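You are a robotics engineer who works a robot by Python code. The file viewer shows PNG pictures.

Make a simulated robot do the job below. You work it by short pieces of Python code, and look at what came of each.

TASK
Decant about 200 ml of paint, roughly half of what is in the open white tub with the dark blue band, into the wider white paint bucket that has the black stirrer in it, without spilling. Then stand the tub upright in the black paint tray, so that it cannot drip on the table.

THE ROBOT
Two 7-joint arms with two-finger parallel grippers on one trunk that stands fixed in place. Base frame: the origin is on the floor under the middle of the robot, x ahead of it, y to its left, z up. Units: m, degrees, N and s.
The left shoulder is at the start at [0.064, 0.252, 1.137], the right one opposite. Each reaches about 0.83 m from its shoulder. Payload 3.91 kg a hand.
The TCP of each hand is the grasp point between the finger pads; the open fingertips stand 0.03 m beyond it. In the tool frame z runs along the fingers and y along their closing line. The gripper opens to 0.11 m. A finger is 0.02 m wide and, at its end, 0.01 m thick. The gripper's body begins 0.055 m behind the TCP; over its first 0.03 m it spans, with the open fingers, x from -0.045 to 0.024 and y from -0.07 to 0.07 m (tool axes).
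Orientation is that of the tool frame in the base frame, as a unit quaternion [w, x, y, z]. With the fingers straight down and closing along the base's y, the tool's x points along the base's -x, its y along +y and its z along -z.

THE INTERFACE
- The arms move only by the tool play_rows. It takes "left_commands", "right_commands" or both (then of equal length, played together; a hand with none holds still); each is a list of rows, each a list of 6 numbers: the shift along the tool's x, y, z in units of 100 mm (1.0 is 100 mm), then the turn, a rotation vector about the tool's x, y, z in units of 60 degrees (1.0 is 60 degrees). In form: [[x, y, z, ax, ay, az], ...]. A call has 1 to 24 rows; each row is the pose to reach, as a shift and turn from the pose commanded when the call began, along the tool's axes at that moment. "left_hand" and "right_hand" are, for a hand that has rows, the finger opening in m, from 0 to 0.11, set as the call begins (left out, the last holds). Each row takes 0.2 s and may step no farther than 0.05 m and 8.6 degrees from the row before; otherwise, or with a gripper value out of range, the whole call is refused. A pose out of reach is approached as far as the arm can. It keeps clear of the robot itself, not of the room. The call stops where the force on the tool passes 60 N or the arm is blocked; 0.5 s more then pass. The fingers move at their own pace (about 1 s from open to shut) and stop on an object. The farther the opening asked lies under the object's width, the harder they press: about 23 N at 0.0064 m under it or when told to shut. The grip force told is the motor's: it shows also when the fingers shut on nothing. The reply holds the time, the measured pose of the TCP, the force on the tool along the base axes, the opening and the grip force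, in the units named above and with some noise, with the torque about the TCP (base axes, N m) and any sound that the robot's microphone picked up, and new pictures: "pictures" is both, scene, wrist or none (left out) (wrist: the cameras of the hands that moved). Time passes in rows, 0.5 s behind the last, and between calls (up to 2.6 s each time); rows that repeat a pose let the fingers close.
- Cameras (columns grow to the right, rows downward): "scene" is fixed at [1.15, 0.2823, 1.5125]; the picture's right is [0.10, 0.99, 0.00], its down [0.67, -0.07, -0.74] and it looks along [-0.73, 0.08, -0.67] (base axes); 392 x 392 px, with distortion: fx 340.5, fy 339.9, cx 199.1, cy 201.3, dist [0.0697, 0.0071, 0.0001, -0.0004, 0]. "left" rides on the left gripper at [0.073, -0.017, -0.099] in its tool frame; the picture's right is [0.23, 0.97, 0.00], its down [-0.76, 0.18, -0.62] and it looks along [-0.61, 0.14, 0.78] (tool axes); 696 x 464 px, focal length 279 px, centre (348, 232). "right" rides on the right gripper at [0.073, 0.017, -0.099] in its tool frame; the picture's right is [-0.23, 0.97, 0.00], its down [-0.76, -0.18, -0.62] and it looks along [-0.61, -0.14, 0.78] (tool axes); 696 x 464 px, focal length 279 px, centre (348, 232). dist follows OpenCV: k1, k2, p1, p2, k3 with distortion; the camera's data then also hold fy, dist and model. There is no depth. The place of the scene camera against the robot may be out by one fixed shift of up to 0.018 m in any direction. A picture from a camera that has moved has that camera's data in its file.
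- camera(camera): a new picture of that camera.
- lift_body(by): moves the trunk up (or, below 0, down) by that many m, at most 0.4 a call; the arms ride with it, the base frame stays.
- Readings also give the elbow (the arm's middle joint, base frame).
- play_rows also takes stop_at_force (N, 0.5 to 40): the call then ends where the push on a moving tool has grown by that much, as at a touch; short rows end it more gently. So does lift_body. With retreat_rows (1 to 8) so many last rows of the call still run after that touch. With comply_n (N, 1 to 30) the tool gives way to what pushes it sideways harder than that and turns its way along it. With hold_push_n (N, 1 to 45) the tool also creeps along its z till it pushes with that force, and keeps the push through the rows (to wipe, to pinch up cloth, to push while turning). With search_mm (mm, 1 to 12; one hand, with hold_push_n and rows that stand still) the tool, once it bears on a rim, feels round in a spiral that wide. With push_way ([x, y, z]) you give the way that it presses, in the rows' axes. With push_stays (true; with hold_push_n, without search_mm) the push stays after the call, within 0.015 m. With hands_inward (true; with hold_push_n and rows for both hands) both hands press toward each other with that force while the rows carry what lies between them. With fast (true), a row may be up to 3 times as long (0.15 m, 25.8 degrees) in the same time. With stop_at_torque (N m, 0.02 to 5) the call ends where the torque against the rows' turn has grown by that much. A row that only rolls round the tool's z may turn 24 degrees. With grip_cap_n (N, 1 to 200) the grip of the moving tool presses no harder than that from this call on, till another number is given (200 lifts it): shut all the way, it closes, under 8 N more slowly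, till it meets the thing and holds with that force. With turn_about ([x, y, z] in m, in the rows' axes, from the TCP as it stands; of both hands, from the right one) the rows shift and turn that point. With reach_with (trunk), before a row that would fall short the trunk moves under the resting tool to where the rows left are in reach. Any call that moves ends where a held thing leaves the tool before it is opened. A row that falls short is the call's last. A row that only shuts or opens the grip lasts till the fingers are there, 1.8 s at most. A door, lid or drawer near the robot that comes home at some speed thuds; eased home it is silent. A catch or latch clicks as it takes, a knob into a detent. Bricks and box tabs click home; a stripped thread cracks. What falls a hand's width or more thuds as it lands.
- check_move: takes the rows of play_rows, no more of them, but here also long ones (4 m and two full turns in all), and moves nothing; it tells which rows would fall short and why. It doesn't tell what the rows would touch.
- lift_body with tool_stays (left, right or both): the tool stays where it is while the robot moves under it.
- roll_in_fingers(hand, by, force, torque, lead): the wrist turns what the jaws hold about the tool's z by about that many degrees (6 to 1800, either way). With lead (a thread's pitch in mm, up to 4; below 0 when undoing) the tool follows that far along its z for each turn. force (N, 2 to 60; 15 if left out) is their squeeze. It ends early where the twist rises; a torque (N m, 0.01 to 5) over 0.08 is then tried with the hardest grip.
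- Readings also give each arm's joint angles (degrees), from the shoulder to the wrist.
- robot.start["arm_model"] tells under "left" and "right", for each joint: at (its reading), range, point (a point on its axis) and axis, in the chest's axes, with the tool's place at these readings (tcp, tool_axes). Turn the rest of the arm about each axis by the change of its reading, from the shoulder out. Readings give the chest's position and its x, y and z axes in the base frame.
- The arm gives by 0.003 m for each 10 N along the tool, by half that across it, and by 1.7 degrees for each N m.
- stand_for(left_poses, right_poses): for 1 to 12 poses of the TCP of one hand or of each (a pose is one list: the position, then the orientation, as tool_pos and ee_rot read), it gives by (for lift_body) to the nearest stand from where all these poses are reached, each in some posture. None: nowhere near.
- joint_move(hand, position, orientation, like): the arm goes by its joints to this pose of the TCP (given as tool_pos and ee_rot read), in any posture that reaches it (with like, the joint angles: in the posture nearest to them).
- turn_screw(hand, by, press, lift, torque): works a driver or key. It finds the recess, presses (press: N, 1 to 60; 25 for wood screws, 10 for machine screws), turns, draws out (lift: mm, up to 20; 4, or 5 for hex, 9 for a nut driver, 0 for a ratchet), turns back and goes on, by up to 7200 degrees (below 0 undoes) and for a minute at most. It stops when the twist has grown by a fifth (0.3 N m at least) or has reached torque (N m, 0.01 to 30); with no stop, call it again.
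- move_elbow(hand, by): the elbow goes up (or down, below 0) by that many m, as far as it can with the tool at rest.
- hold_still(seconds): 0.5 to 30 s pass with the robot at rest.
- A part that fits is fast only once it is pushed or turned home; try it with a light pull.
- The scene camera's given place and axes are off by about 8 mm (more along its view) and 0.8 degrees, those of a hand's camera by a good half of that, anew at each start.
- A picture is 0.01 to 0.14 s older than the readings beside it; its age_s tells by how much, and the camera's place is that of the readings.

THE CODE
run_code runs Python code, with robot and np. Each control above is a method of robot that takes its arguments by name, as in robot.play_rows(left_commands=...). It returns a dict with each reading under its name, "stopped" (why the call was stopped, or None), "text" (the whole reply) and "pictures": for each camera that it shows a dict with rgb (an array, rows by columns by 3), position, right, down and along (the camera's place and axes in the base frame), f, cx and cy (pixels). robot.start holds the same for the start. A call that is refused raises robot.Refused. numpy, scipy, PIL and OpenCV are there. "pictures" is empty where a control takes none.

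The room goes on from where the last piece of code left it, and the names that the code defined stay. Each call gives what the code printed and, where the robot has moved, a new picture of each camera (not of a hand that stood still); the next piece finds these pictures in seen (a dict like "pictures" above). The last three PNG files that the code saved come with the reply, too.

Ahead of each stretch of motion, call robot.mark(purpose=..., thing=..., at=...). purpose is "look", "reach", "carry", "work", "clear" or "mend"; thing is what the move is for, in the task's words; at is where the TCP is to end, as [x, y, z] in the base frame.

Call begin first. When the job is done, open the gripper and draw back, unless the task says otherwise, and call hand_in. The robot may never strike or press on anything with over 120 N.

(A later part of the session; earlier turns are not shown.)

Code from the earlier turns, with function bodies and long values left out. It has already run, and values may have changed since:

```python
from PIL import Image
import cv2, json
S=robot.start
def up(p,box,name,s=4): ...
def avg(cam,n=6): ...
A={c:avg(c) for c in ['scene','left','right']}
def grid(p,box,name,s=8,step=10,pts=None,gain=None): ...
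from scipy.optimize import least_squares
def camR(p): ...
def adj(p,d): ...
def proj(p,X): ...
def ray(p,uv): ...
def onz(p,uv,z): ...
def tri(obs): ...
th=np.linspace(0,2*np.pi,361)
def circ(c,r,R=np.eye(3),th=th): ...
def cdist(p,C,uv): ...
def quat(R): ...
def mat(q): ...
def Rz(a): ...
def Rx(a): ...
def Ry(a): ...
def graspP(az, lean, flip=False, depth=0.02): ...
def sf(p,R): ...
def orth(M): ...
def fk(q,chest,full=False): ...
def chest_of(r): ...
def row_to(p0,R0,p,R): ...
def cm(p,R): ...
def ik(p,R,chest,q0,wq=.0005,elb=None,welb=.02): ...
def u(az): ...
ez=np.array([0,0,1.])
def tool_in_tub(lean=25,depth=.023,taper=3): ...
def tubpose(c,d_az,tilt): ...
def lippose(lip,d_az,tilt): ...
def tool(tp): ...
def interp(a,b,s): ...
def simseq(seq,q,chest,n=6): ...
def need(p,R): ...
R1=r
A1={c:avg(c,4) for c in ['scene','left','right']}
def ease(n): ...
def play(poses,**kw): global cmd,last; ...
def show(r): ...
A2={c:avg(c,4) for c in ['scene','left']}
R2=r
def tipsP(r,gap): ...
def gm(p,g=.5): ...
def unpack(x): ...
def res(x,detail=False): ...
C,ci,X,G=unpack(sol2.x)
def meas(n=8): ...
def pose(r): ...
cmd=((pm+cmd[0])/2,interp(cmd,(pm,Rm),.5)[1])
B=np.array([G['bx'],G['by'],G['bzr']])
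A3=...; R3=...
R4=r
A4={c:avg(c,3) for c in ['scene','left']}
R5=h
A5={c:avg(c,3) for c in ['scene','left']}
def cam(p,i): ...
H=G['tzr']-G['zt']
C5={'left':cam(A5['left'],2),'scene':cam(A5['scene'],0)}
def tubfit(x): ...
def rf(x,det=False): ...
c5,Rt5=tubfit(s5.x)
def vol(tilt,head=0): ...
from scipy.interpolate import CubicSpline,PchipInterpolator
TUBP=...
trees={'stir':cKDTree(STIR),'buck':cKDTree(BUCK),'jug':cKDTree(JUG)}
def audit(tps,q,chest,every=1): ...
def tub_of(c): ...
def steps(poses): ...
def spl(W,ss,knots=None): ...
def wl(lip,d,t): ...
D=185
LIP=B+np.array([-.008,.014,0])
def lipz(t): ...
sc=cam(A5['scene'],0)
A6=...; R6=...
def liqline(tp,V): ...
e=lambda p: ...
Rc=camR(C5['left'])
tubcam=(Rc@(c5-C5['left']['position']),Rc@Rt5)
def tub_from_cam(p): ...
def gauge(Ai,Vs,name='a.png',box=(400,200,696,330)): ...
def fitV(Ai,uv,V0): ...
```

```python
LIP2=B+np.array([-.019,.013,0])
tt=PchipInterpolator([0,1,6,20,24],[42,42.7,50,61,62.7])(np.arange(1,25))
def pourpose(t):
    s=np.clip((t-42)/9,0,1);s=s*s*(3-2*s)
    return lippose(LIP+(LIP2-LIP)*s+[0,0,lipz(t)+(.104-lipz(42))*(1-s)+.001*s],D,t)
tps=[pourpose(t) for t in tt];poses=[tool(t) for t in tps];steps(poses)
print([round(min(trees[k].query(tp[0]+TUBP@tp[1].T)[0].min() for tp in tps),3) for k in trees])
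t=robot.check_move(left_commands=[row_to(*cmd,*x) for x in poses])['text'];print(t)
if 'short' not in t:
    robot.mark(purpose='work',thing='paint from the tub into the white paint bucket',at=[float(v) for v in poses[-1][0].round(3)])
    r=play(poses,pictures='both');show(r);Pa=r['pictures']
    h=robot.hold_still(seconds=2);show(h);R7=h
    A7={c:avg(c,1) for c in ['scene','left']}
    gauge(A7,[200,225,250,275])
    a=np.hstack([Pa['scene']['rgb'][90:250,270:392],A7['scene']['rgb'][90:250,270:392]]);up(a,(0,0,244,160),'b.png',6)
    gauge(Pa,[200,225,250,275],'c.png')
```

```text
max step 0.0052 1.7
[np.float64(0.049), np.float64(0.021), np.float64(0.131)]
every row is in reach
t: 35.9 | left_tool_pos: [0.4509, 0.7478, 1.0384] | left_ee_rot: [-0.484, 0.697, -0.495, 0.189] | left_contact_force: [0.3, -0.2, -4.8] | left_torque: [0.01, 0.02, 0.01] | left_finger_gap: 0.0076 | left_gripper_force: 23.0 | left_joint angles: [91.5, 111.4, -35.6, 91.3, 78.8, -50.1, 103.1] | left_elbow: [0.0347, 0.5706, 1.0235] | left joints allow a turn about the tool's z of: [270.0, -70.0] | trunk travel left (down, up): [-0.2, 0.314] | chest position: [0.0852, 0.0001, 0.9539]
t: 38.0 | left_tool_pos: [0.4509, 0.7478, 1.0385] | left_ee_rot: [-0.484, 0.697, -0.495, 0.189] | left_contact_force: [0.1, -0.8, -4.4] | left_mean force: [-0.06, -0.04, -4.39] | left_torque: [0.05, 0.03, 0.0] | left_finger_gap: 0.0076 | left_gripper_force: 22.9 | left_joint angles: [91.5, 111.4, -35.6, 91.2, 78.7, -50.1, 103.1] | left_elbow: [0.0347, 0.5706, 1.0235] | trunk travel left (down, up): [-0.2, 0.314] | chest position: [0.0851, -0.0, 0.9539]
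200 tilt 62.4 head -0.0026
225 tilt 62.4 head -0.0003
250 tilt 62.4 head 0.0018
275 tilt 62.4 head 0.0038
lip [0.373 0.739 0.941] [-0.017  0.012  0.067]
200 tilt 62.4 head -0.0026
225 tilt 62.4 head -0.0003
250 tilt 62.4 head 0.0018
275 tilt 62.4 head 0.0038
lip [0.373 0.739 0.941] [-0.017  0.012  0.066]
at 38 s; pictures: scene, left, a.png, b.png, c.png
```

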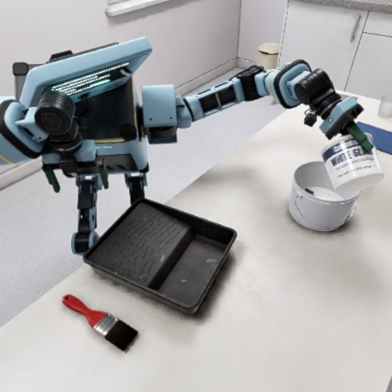

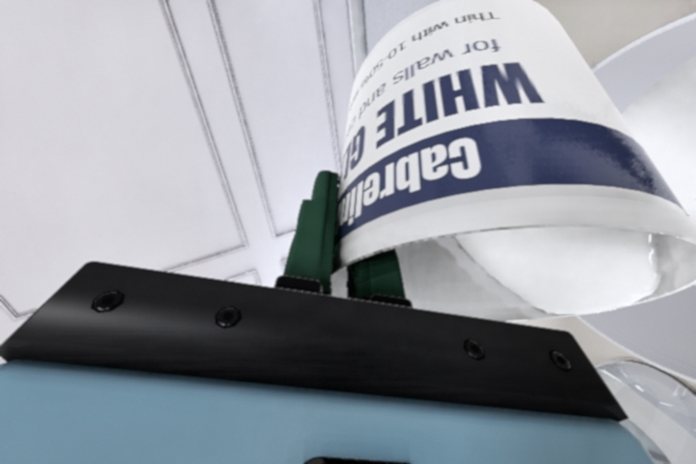

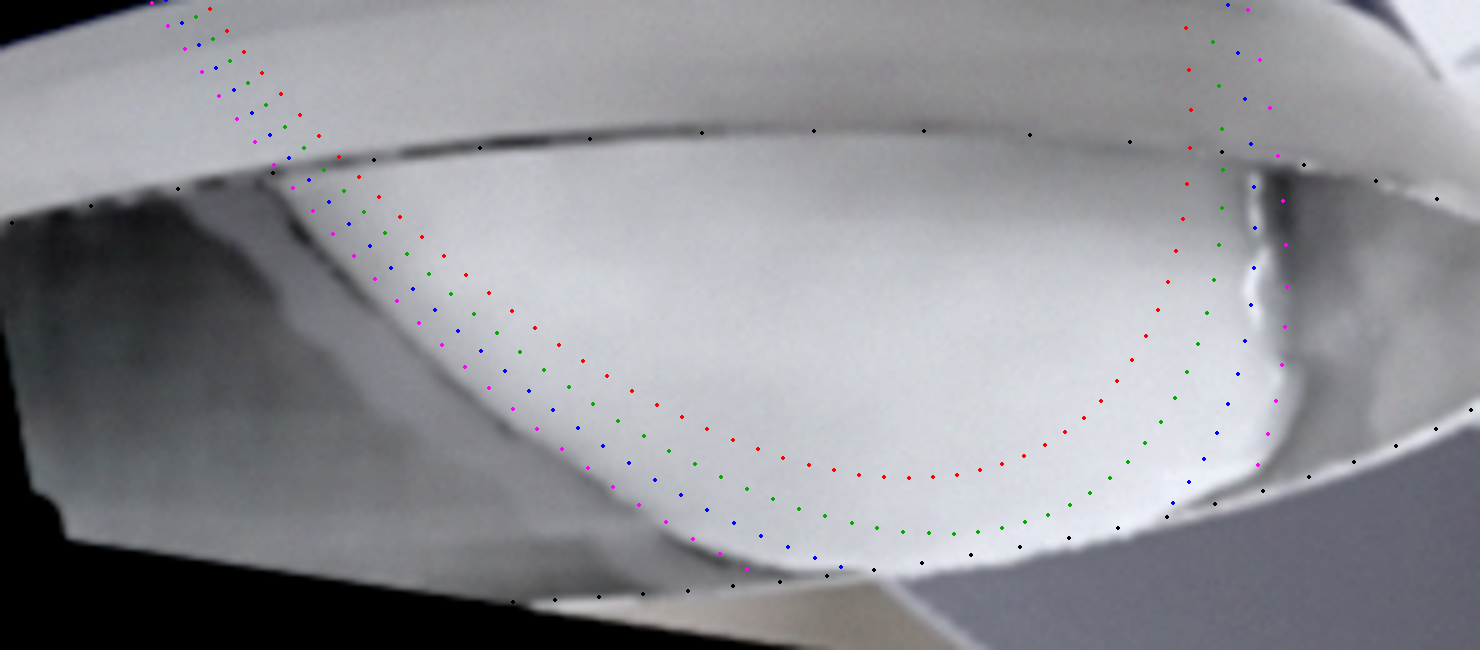

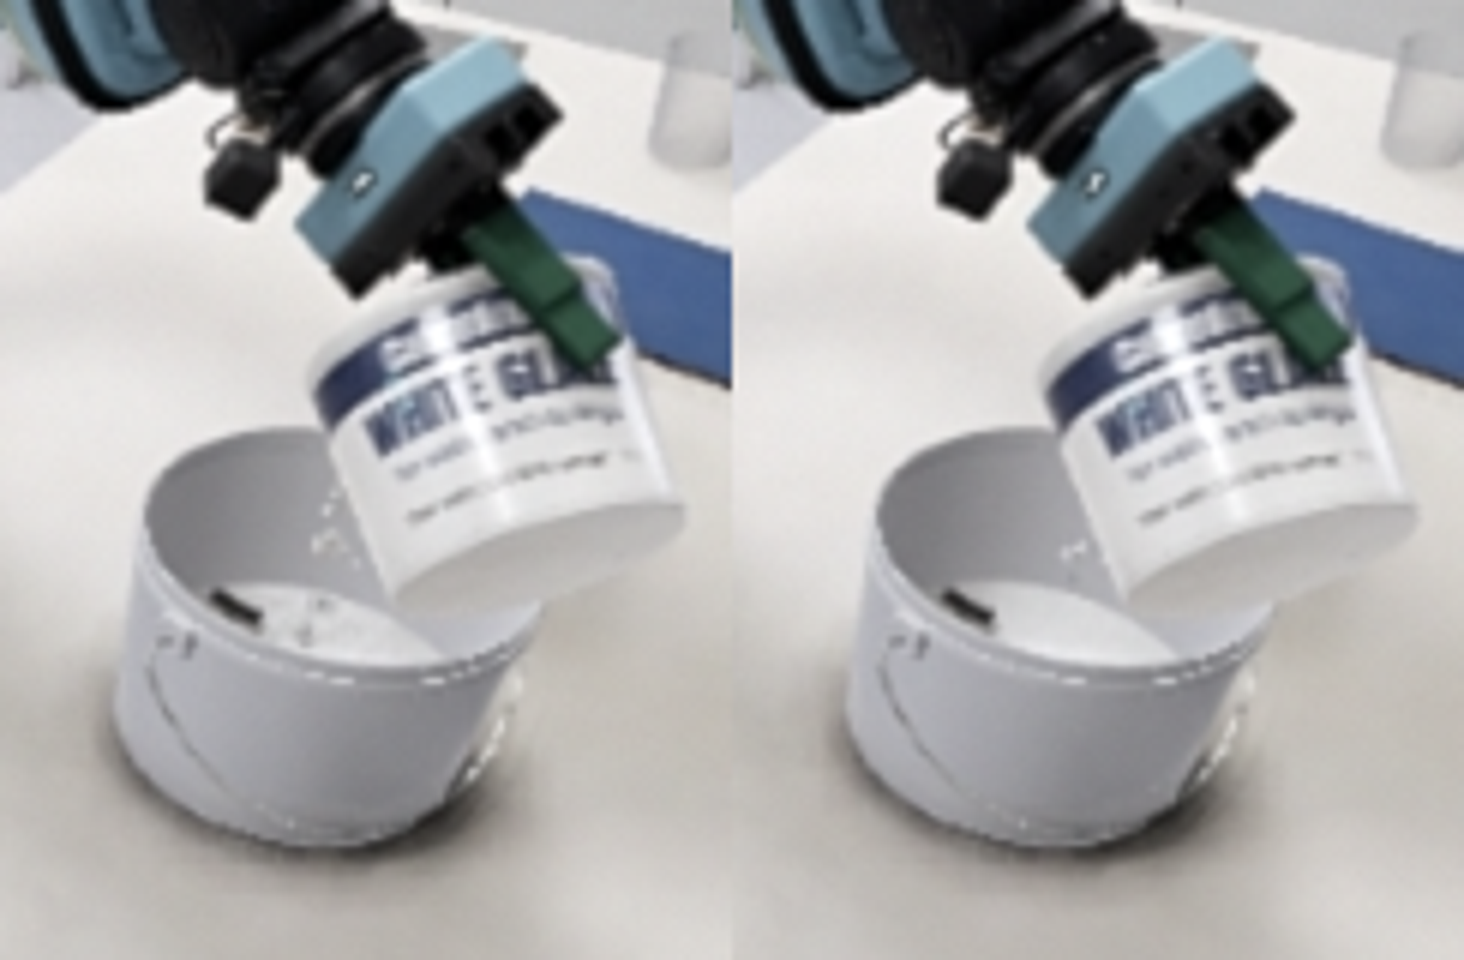

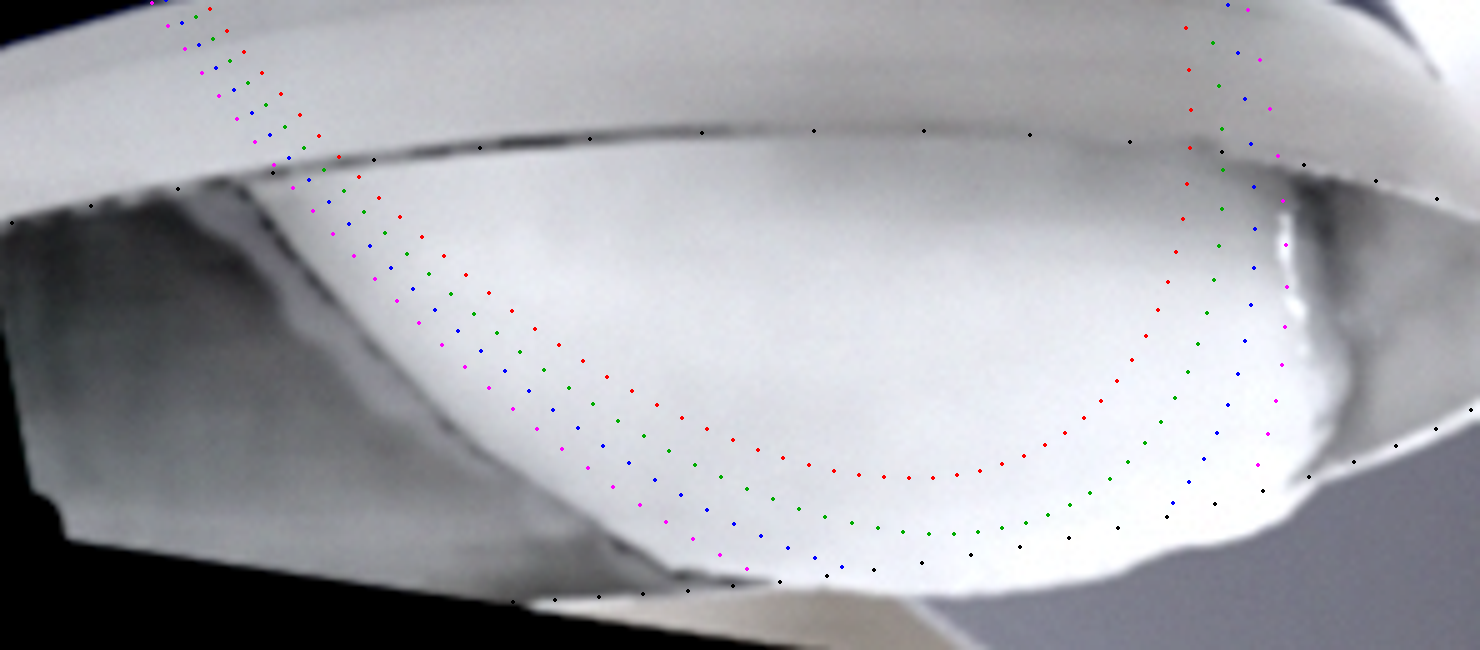

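```python
h=robot.hold_still(seconds=3);show(h);R8=h
A8={c:avg(c,2) for c in ['scene','left']}
gauge(A8,[200,225,250,275])
grid(A8['scene'],(260,120,392,260),'b.png',8,step=0)
```

```text
t: 44.0 | left_tool_pos: [0.4509, 0.7478, 1.0386] | left_ee_rot: [-0.484, 0.697, -0.495, 0.189] | left_contact_force: [0.6, -0.9, -3.5] | left_mean force: [0.08, 0.08, -4.09] | left_torque: [0.03, 0.01, -0.02] | left_finger_gap: 0.0075 | left_gripper_force: 23.1 | left_joint angles: [91.5, 111.4, -35.6, 91.2, 78.8, -50.1, 103.0] | left_elbow: [0.0347, 0.5706, 1.0235] | trunk travel left (down, up): [-0.2, 0.314] | chest position: [0.0851, -0.0, 0.9539]
200 tilt 62.4 head -0.0026
225 tilt 62.4 head -0.0003
250 tilt 62.4 head 0.0018
275 tilt 62.4 head 0.0038
lip [0.372 0.739 0.941] [-0.017  0.012  0.067]
at 45 s; pictures: scene, a.png, b.png
```

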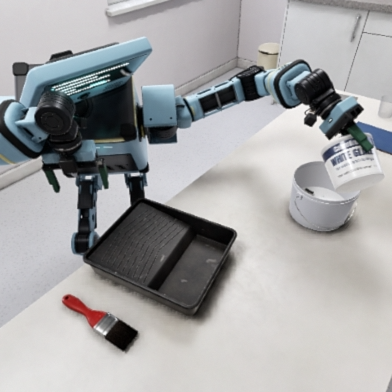

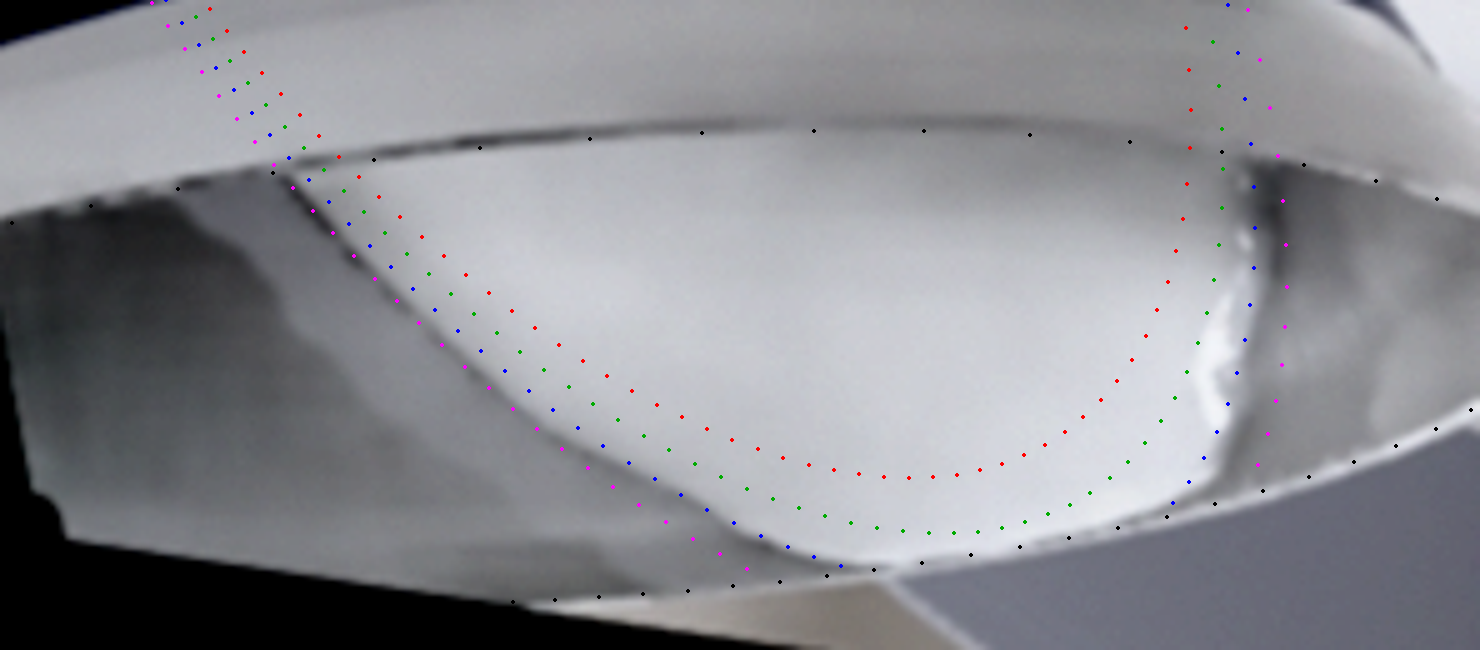

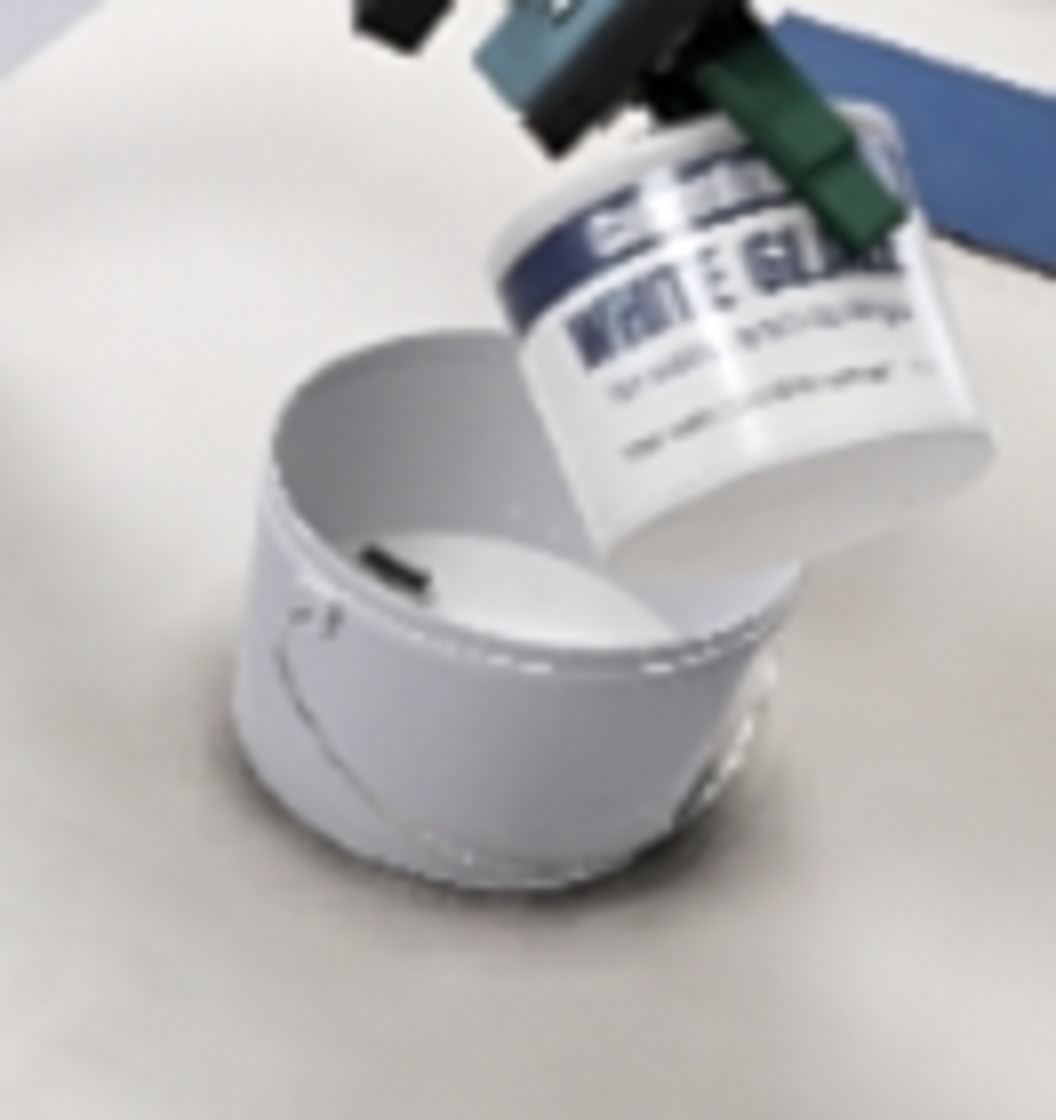

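```python
from scipy.ndimage import gaussian_filter1d,map_coordinates
def blevel(p,cols=range(314,335)):
    g=p['rgb'].astype(float)[...,1];out=[]
    for u_ in cols:
        v0=np.interp(u_,[310,318,326,334,342],[187.7,187.3,189.2,193,198.7])-1
        vs=np.arange(v0-4.5,v0+4.5,.05);pr=map_coordinates(g,[vs,np.full_like(vs,u_)],order=3)
        lo,hi=pr[:20].mean(),pr[-20:].mean();v=vs[np.argmax(pr>(lo+hi)/2)]
        d=ray(sc,(u_,v))[0];ts=np.linspace(1.0,1.4,8000);P=sc['position']+ts[:,None]*d
        rr=np.linalg.norm(P[:,:2]-B[:2],axis=1)-(G['brb']-.002+(G['brr']-G['brb'])*(P[:,2]-G['zt'])/(B[2]-G['zt']))
        i=np.where((rr[:-1]<0)&(rr[1:]>=0))[0][-1];out.append(P[i,2])
    return np.array(out)
S8=avg('scene',10)
L0=np.mean([blevel(a['scene']) for a in(A,A1,A2,A3,A4,A5)],0)
for nm,p in [('A',A['scene']),('A2',A2['scene']),('A5',A5['scene']),('A6',A6['scene']),('pa',Pa['scene']),('A7',A7['scene']),('S8',S8)]:
    d=blevel(p)-L0;print(nm,(np.median(d)*1000).round(2),(d.std()*1000).round(2),'ml',round(np.median(d)*np.pi*.0882**2*1e6))
print((blevel(S8)-L0).round(4))
up(np.hstack([A['scene']['rgb'][175:210,295:350],S8['rgb'][175:210,295:350]]),(0,0,110,35),'a.png',13)
```

```text
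A 0.03 0.22 ml 1
A2 0.19 0.12 ml 5
A5 0.17 0.16 ml 4
A6 -0.19 3.95 ml -5
pa 3.09 0.74 ml 76
A7 4.43 0.8 ml 108
S8 6.09 0.86 ml 149
[0.0055 0.0054 0.0052 0.0052 0.0055 0.006  0.0061 0.0063 0.0054 0.0062
 0.0065 0.0069 0.0068 0.0068 0.0067 0.0064 0.0064 0.0061 0.0061 0.0046
 0.0031]
at 48 s; pictures: a.png
```

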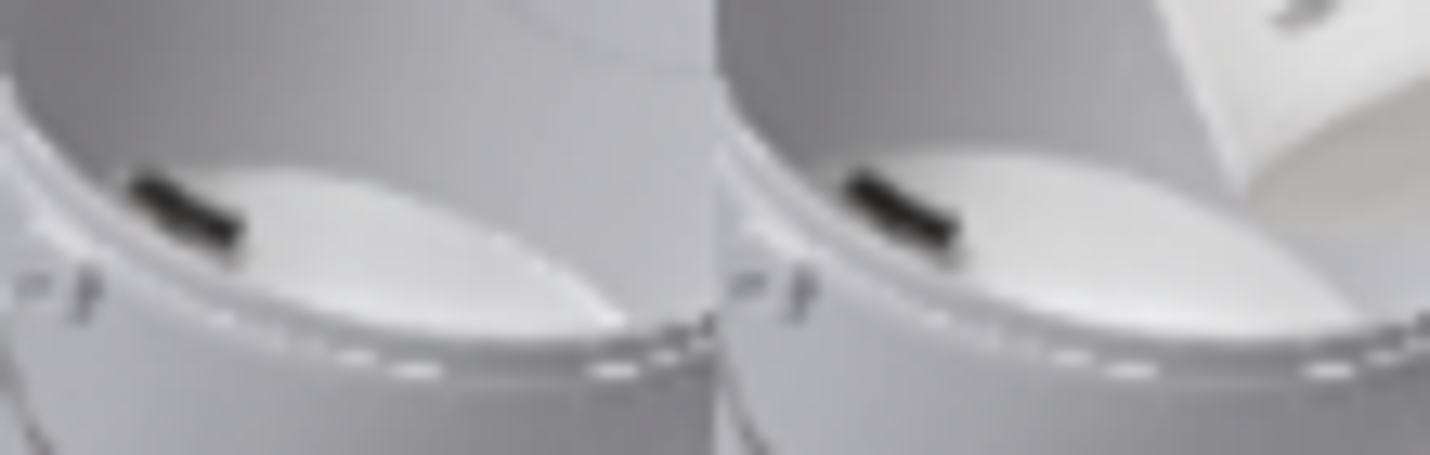

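```python
tt=62.7+3.5*ease(7)
poses=[tool(pourpose(t)) for t in tt];steps(poses)
robot.mark(purpose='work',thing='paint from the tub into the white paint bucket',at=[float(v) for v in poses[-1][0].round(3)])
r=play(poses,pictures='both');Pb=r['pictures']
h=robot.hold_still(seconds=3);show(h);R9=h
A9={c:avg(c,2) for c in ['scene','left']}
gauge(A9,[175,200,225,250])
d=blevel(A9['scene'])-L0;print('ml',round(np.median(d)*np.pi*.0882**2*1e6))
a=np.hstack([Pb['scene']['rgb'][90:250,270:392],A9['scene']['rgb'][90:250,270:392]]);up(a,(0,0,244,160),'b.png',6)
```

```text
max step 0.0013 0.7
t: 53.2 | left_tool_pos: [0.4458, 0.7472, 1.0368] | left_ee_rot: [-0.499, 0.69, -0.48, 0.211] | left_contact_force: [-0.4, 0.3, -3.0] | left_mean force: [-0.04, 0.08, -3.48] | left_torque: [0.07, 0.02, 0.0] | left_finger_gap: 0.0075 | left_gripper_force: 23.0 | left_joint angles: [94.8, 113.6, -41.0, 93.7, 78.1, -44.6, 106.2] | left_elbow: [0.0195, 0.5645, 1.0234] | trunk travel left (down, up): [-0.2, 0.314] | chest position: [0.0851, -0.0, 0.9539]
175 tilt 66.1 head -0.0002
200 tilt 66.1 head 0.0021
225 tilt 66.1 head 0.0043
250 tilt 66.1 head 0.0064
lip [0.372 0.739 0.935] [-0.018  0.012  0.06 ]
ml 178
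at 54 s; pictures: scene, left, a.png, b.png
```

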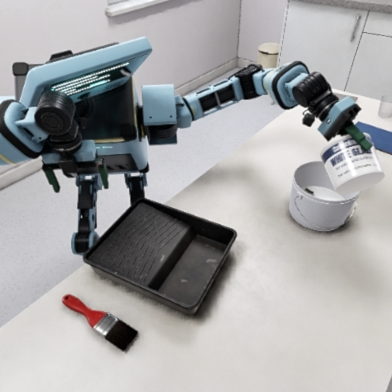

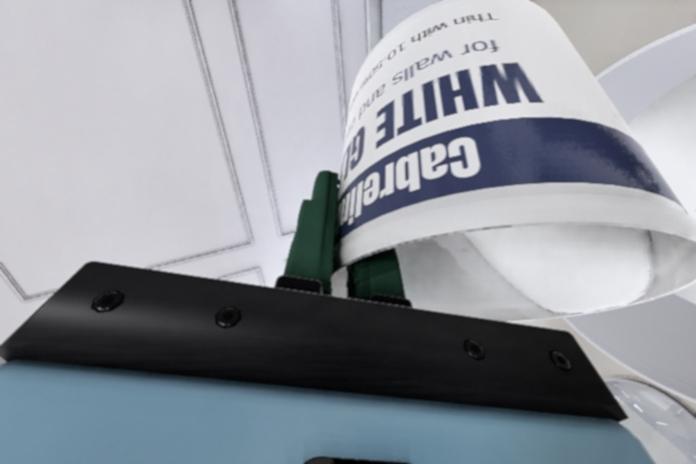

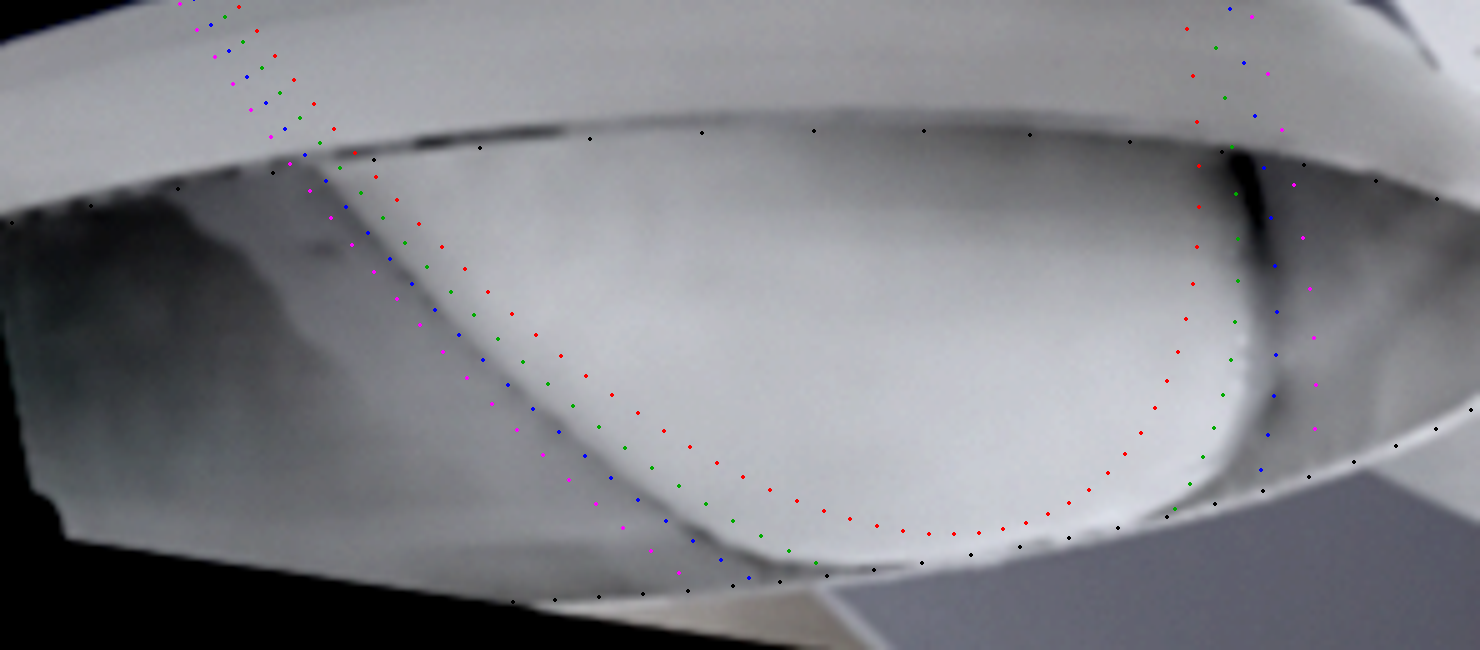

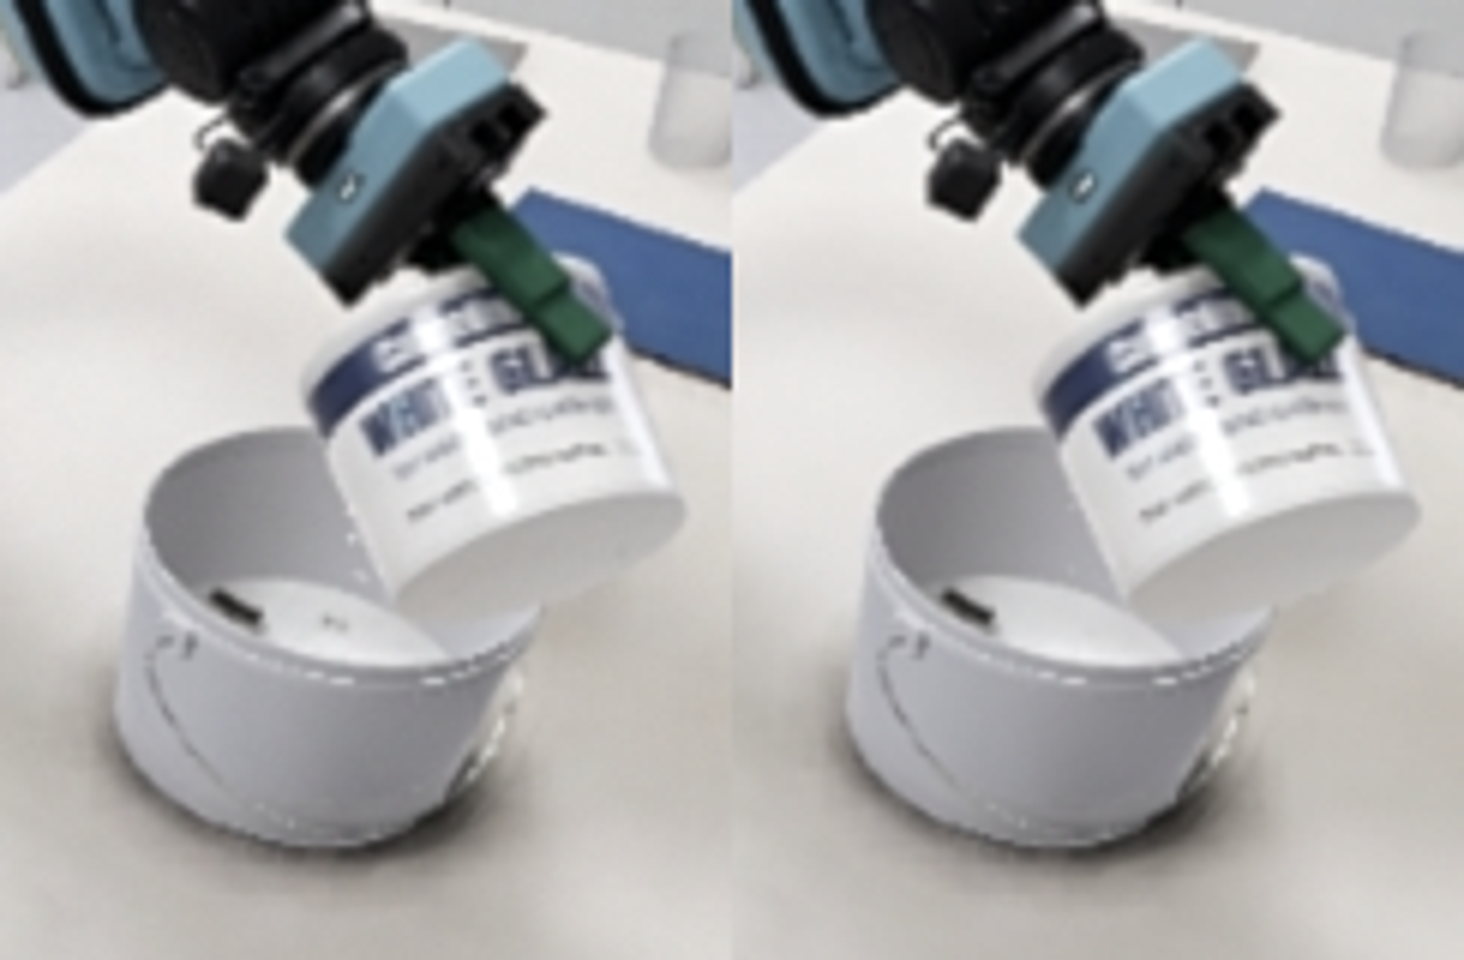

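```python
tt=66.2+(34-66.2)*ease(10)
def backpose(t): return lippose(LIP2+(LIP-LIP2)*np.clip((50-t)/16,0,1)+[0,0,lipz(t)+.001+.007*np.clip((60-t)/20,0,1)],D,t)
tps=[backpose(t) for t in tt];poses=[tool(t) for t in tps];steps(poses)
mins=[round(min(trees[k].query(tp[0]+TUBP@tp[1].T)[0].min() for tp in tps),3) for k in trees];print(mins)
t=robot.check_move(left_commands=[row_to(*cmd,*x) for x in poses])['text'];print(t)
if 'short' not in t and min(mins)>.015:
    robot.mark(purpose='work',thing='paint from the tub into the white paint bucket',at=[float(v) for v in poses[-1][0].round(3)])
    r=play(poses)
    h=robot.hold_still(seconds=4);show(h);R10=h
    A10={'scene':avg('scene',6),'left':avg('left',2)}
    d=blevel(A10['scene'],range(314,331))-L0[:17];print('ml',round(np.median(d)*np.pi*.0882**2*1e6),d.round(4))
    grid(A10['scene'],(260,100,392,260),'b.png',7,step=0)
    Image.fromarray(np.dstack([e(A5['left']),e(A10['left']),e(A10['left'])])).resize((1392,928)).save('a.png')
```

```text
max step 0.0087 4.4
[np.float64(0.047), np.float64(0.021), np.float64(0.13)]
every row is in reach
t: 63.6 | left_tool_pos: [0.4991, 0.7541, 1.0376] | left_ee_rot: [-0.333, 0.732, -0.594, 0.023] | left_contact_force: [0.1, -0.3, -3.9] | left_mean force: [-0.04, 0.06, -3.35] | left_torque: [-0.03, -0.1, 0.0] | left_finger_gap: 0.0073 | left_gripper_force: 23.0 | left_joint angles: [32.3, 116.9, 12.6, 63.7, 93.9, -71.1, 83.8] | left_elbow: [0.147, 0.545, 1.0924] | trunk travel left (down, up): [-0.2, 0.314] | chest position: [0.0862, 0.0005, 0.9511]
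ml 195 [0.0086 0.0083 0.0078 0.0072 0.0071 0.0074 0.0075 0.0081 0.0076 0.0077
 0.0082 0.008  0.008  0.0086 0.008  0.0085 0.0081]
at 64 s; pictures: scene, left, b.png, a.png
```

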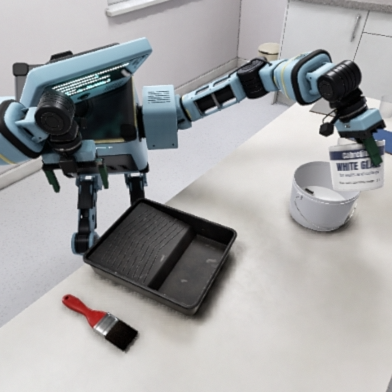

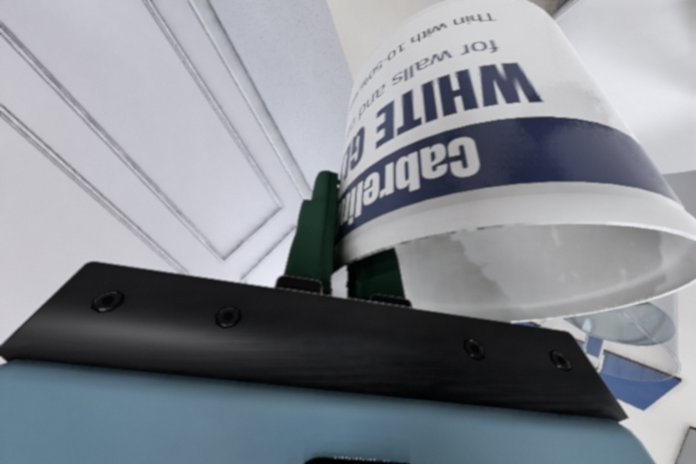

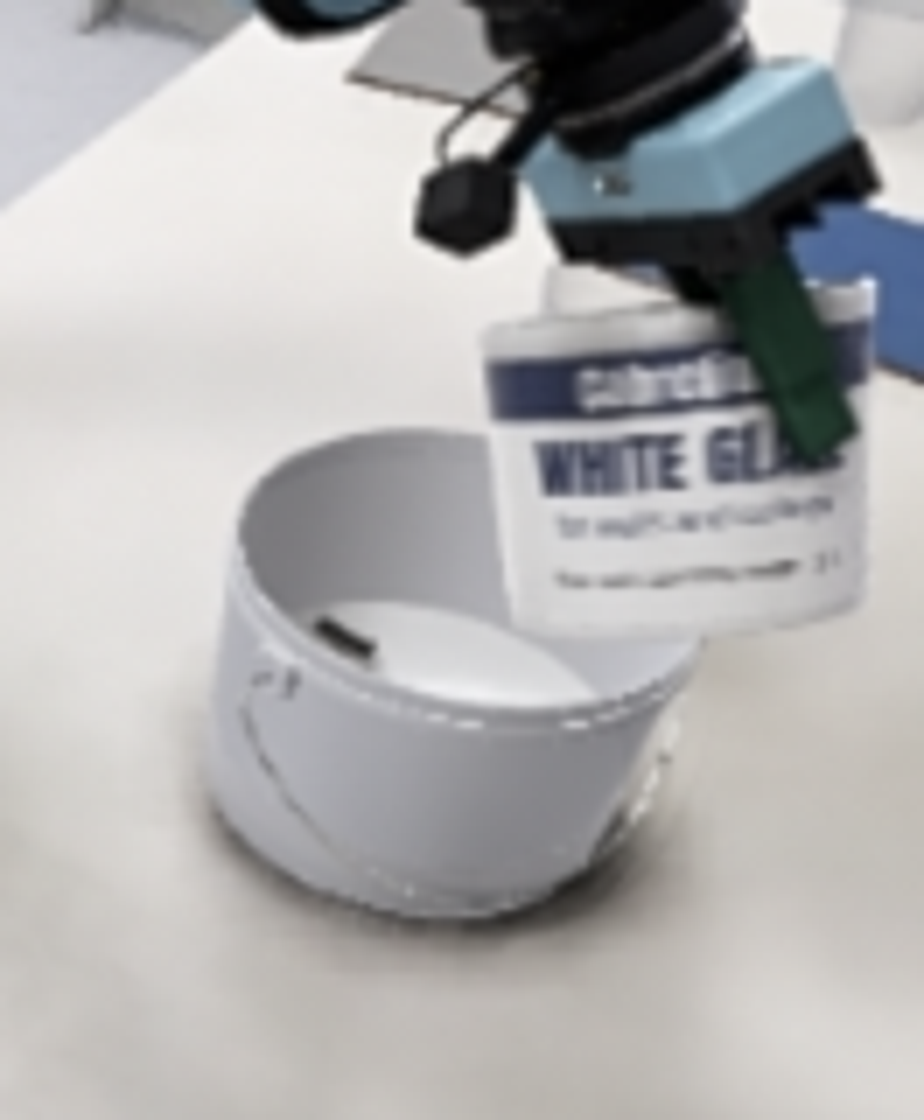

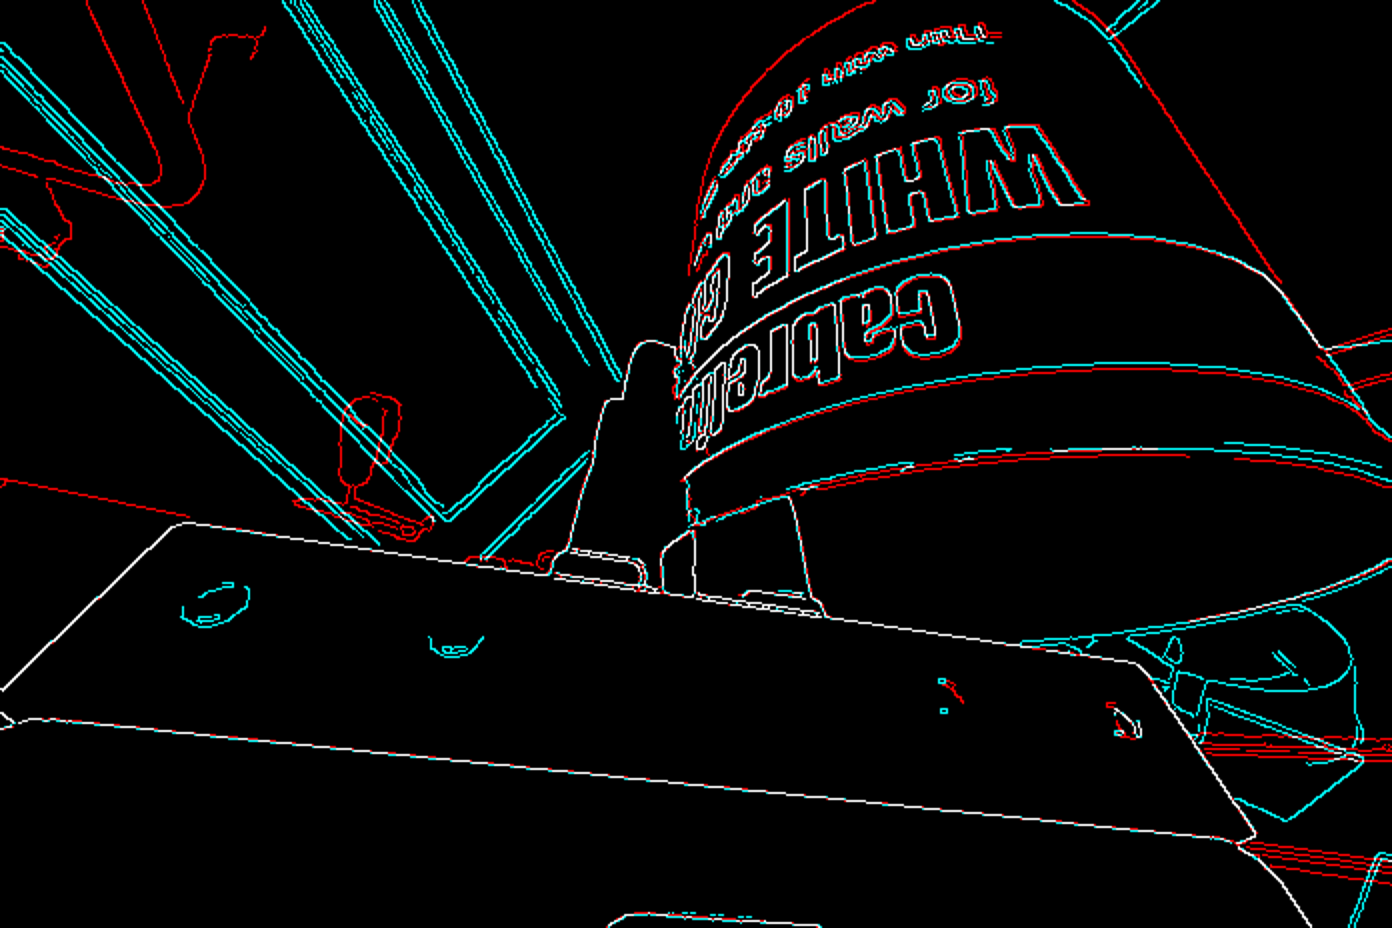

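```python
Sm=dict(A['scene']);Sm['rgb']=np.mean([a['rgb'].astype(float) for a in(A['scene'],A1['scene'],A10['scene'],S8)],0).astype(np.uint8)
grid(Sm,(135,210,245,320),'a.png',10,step=10,gain=(0,130))
grid(A['right'],(430,10,625,200),'b.png',6,step=10,gain=(0,110))
grid(A['left'],(195,95,310,245),'c.png',8,step=10,gain=(0,120))
```

```text
at 64 s; pictures: a.png, b.png, c.png
```

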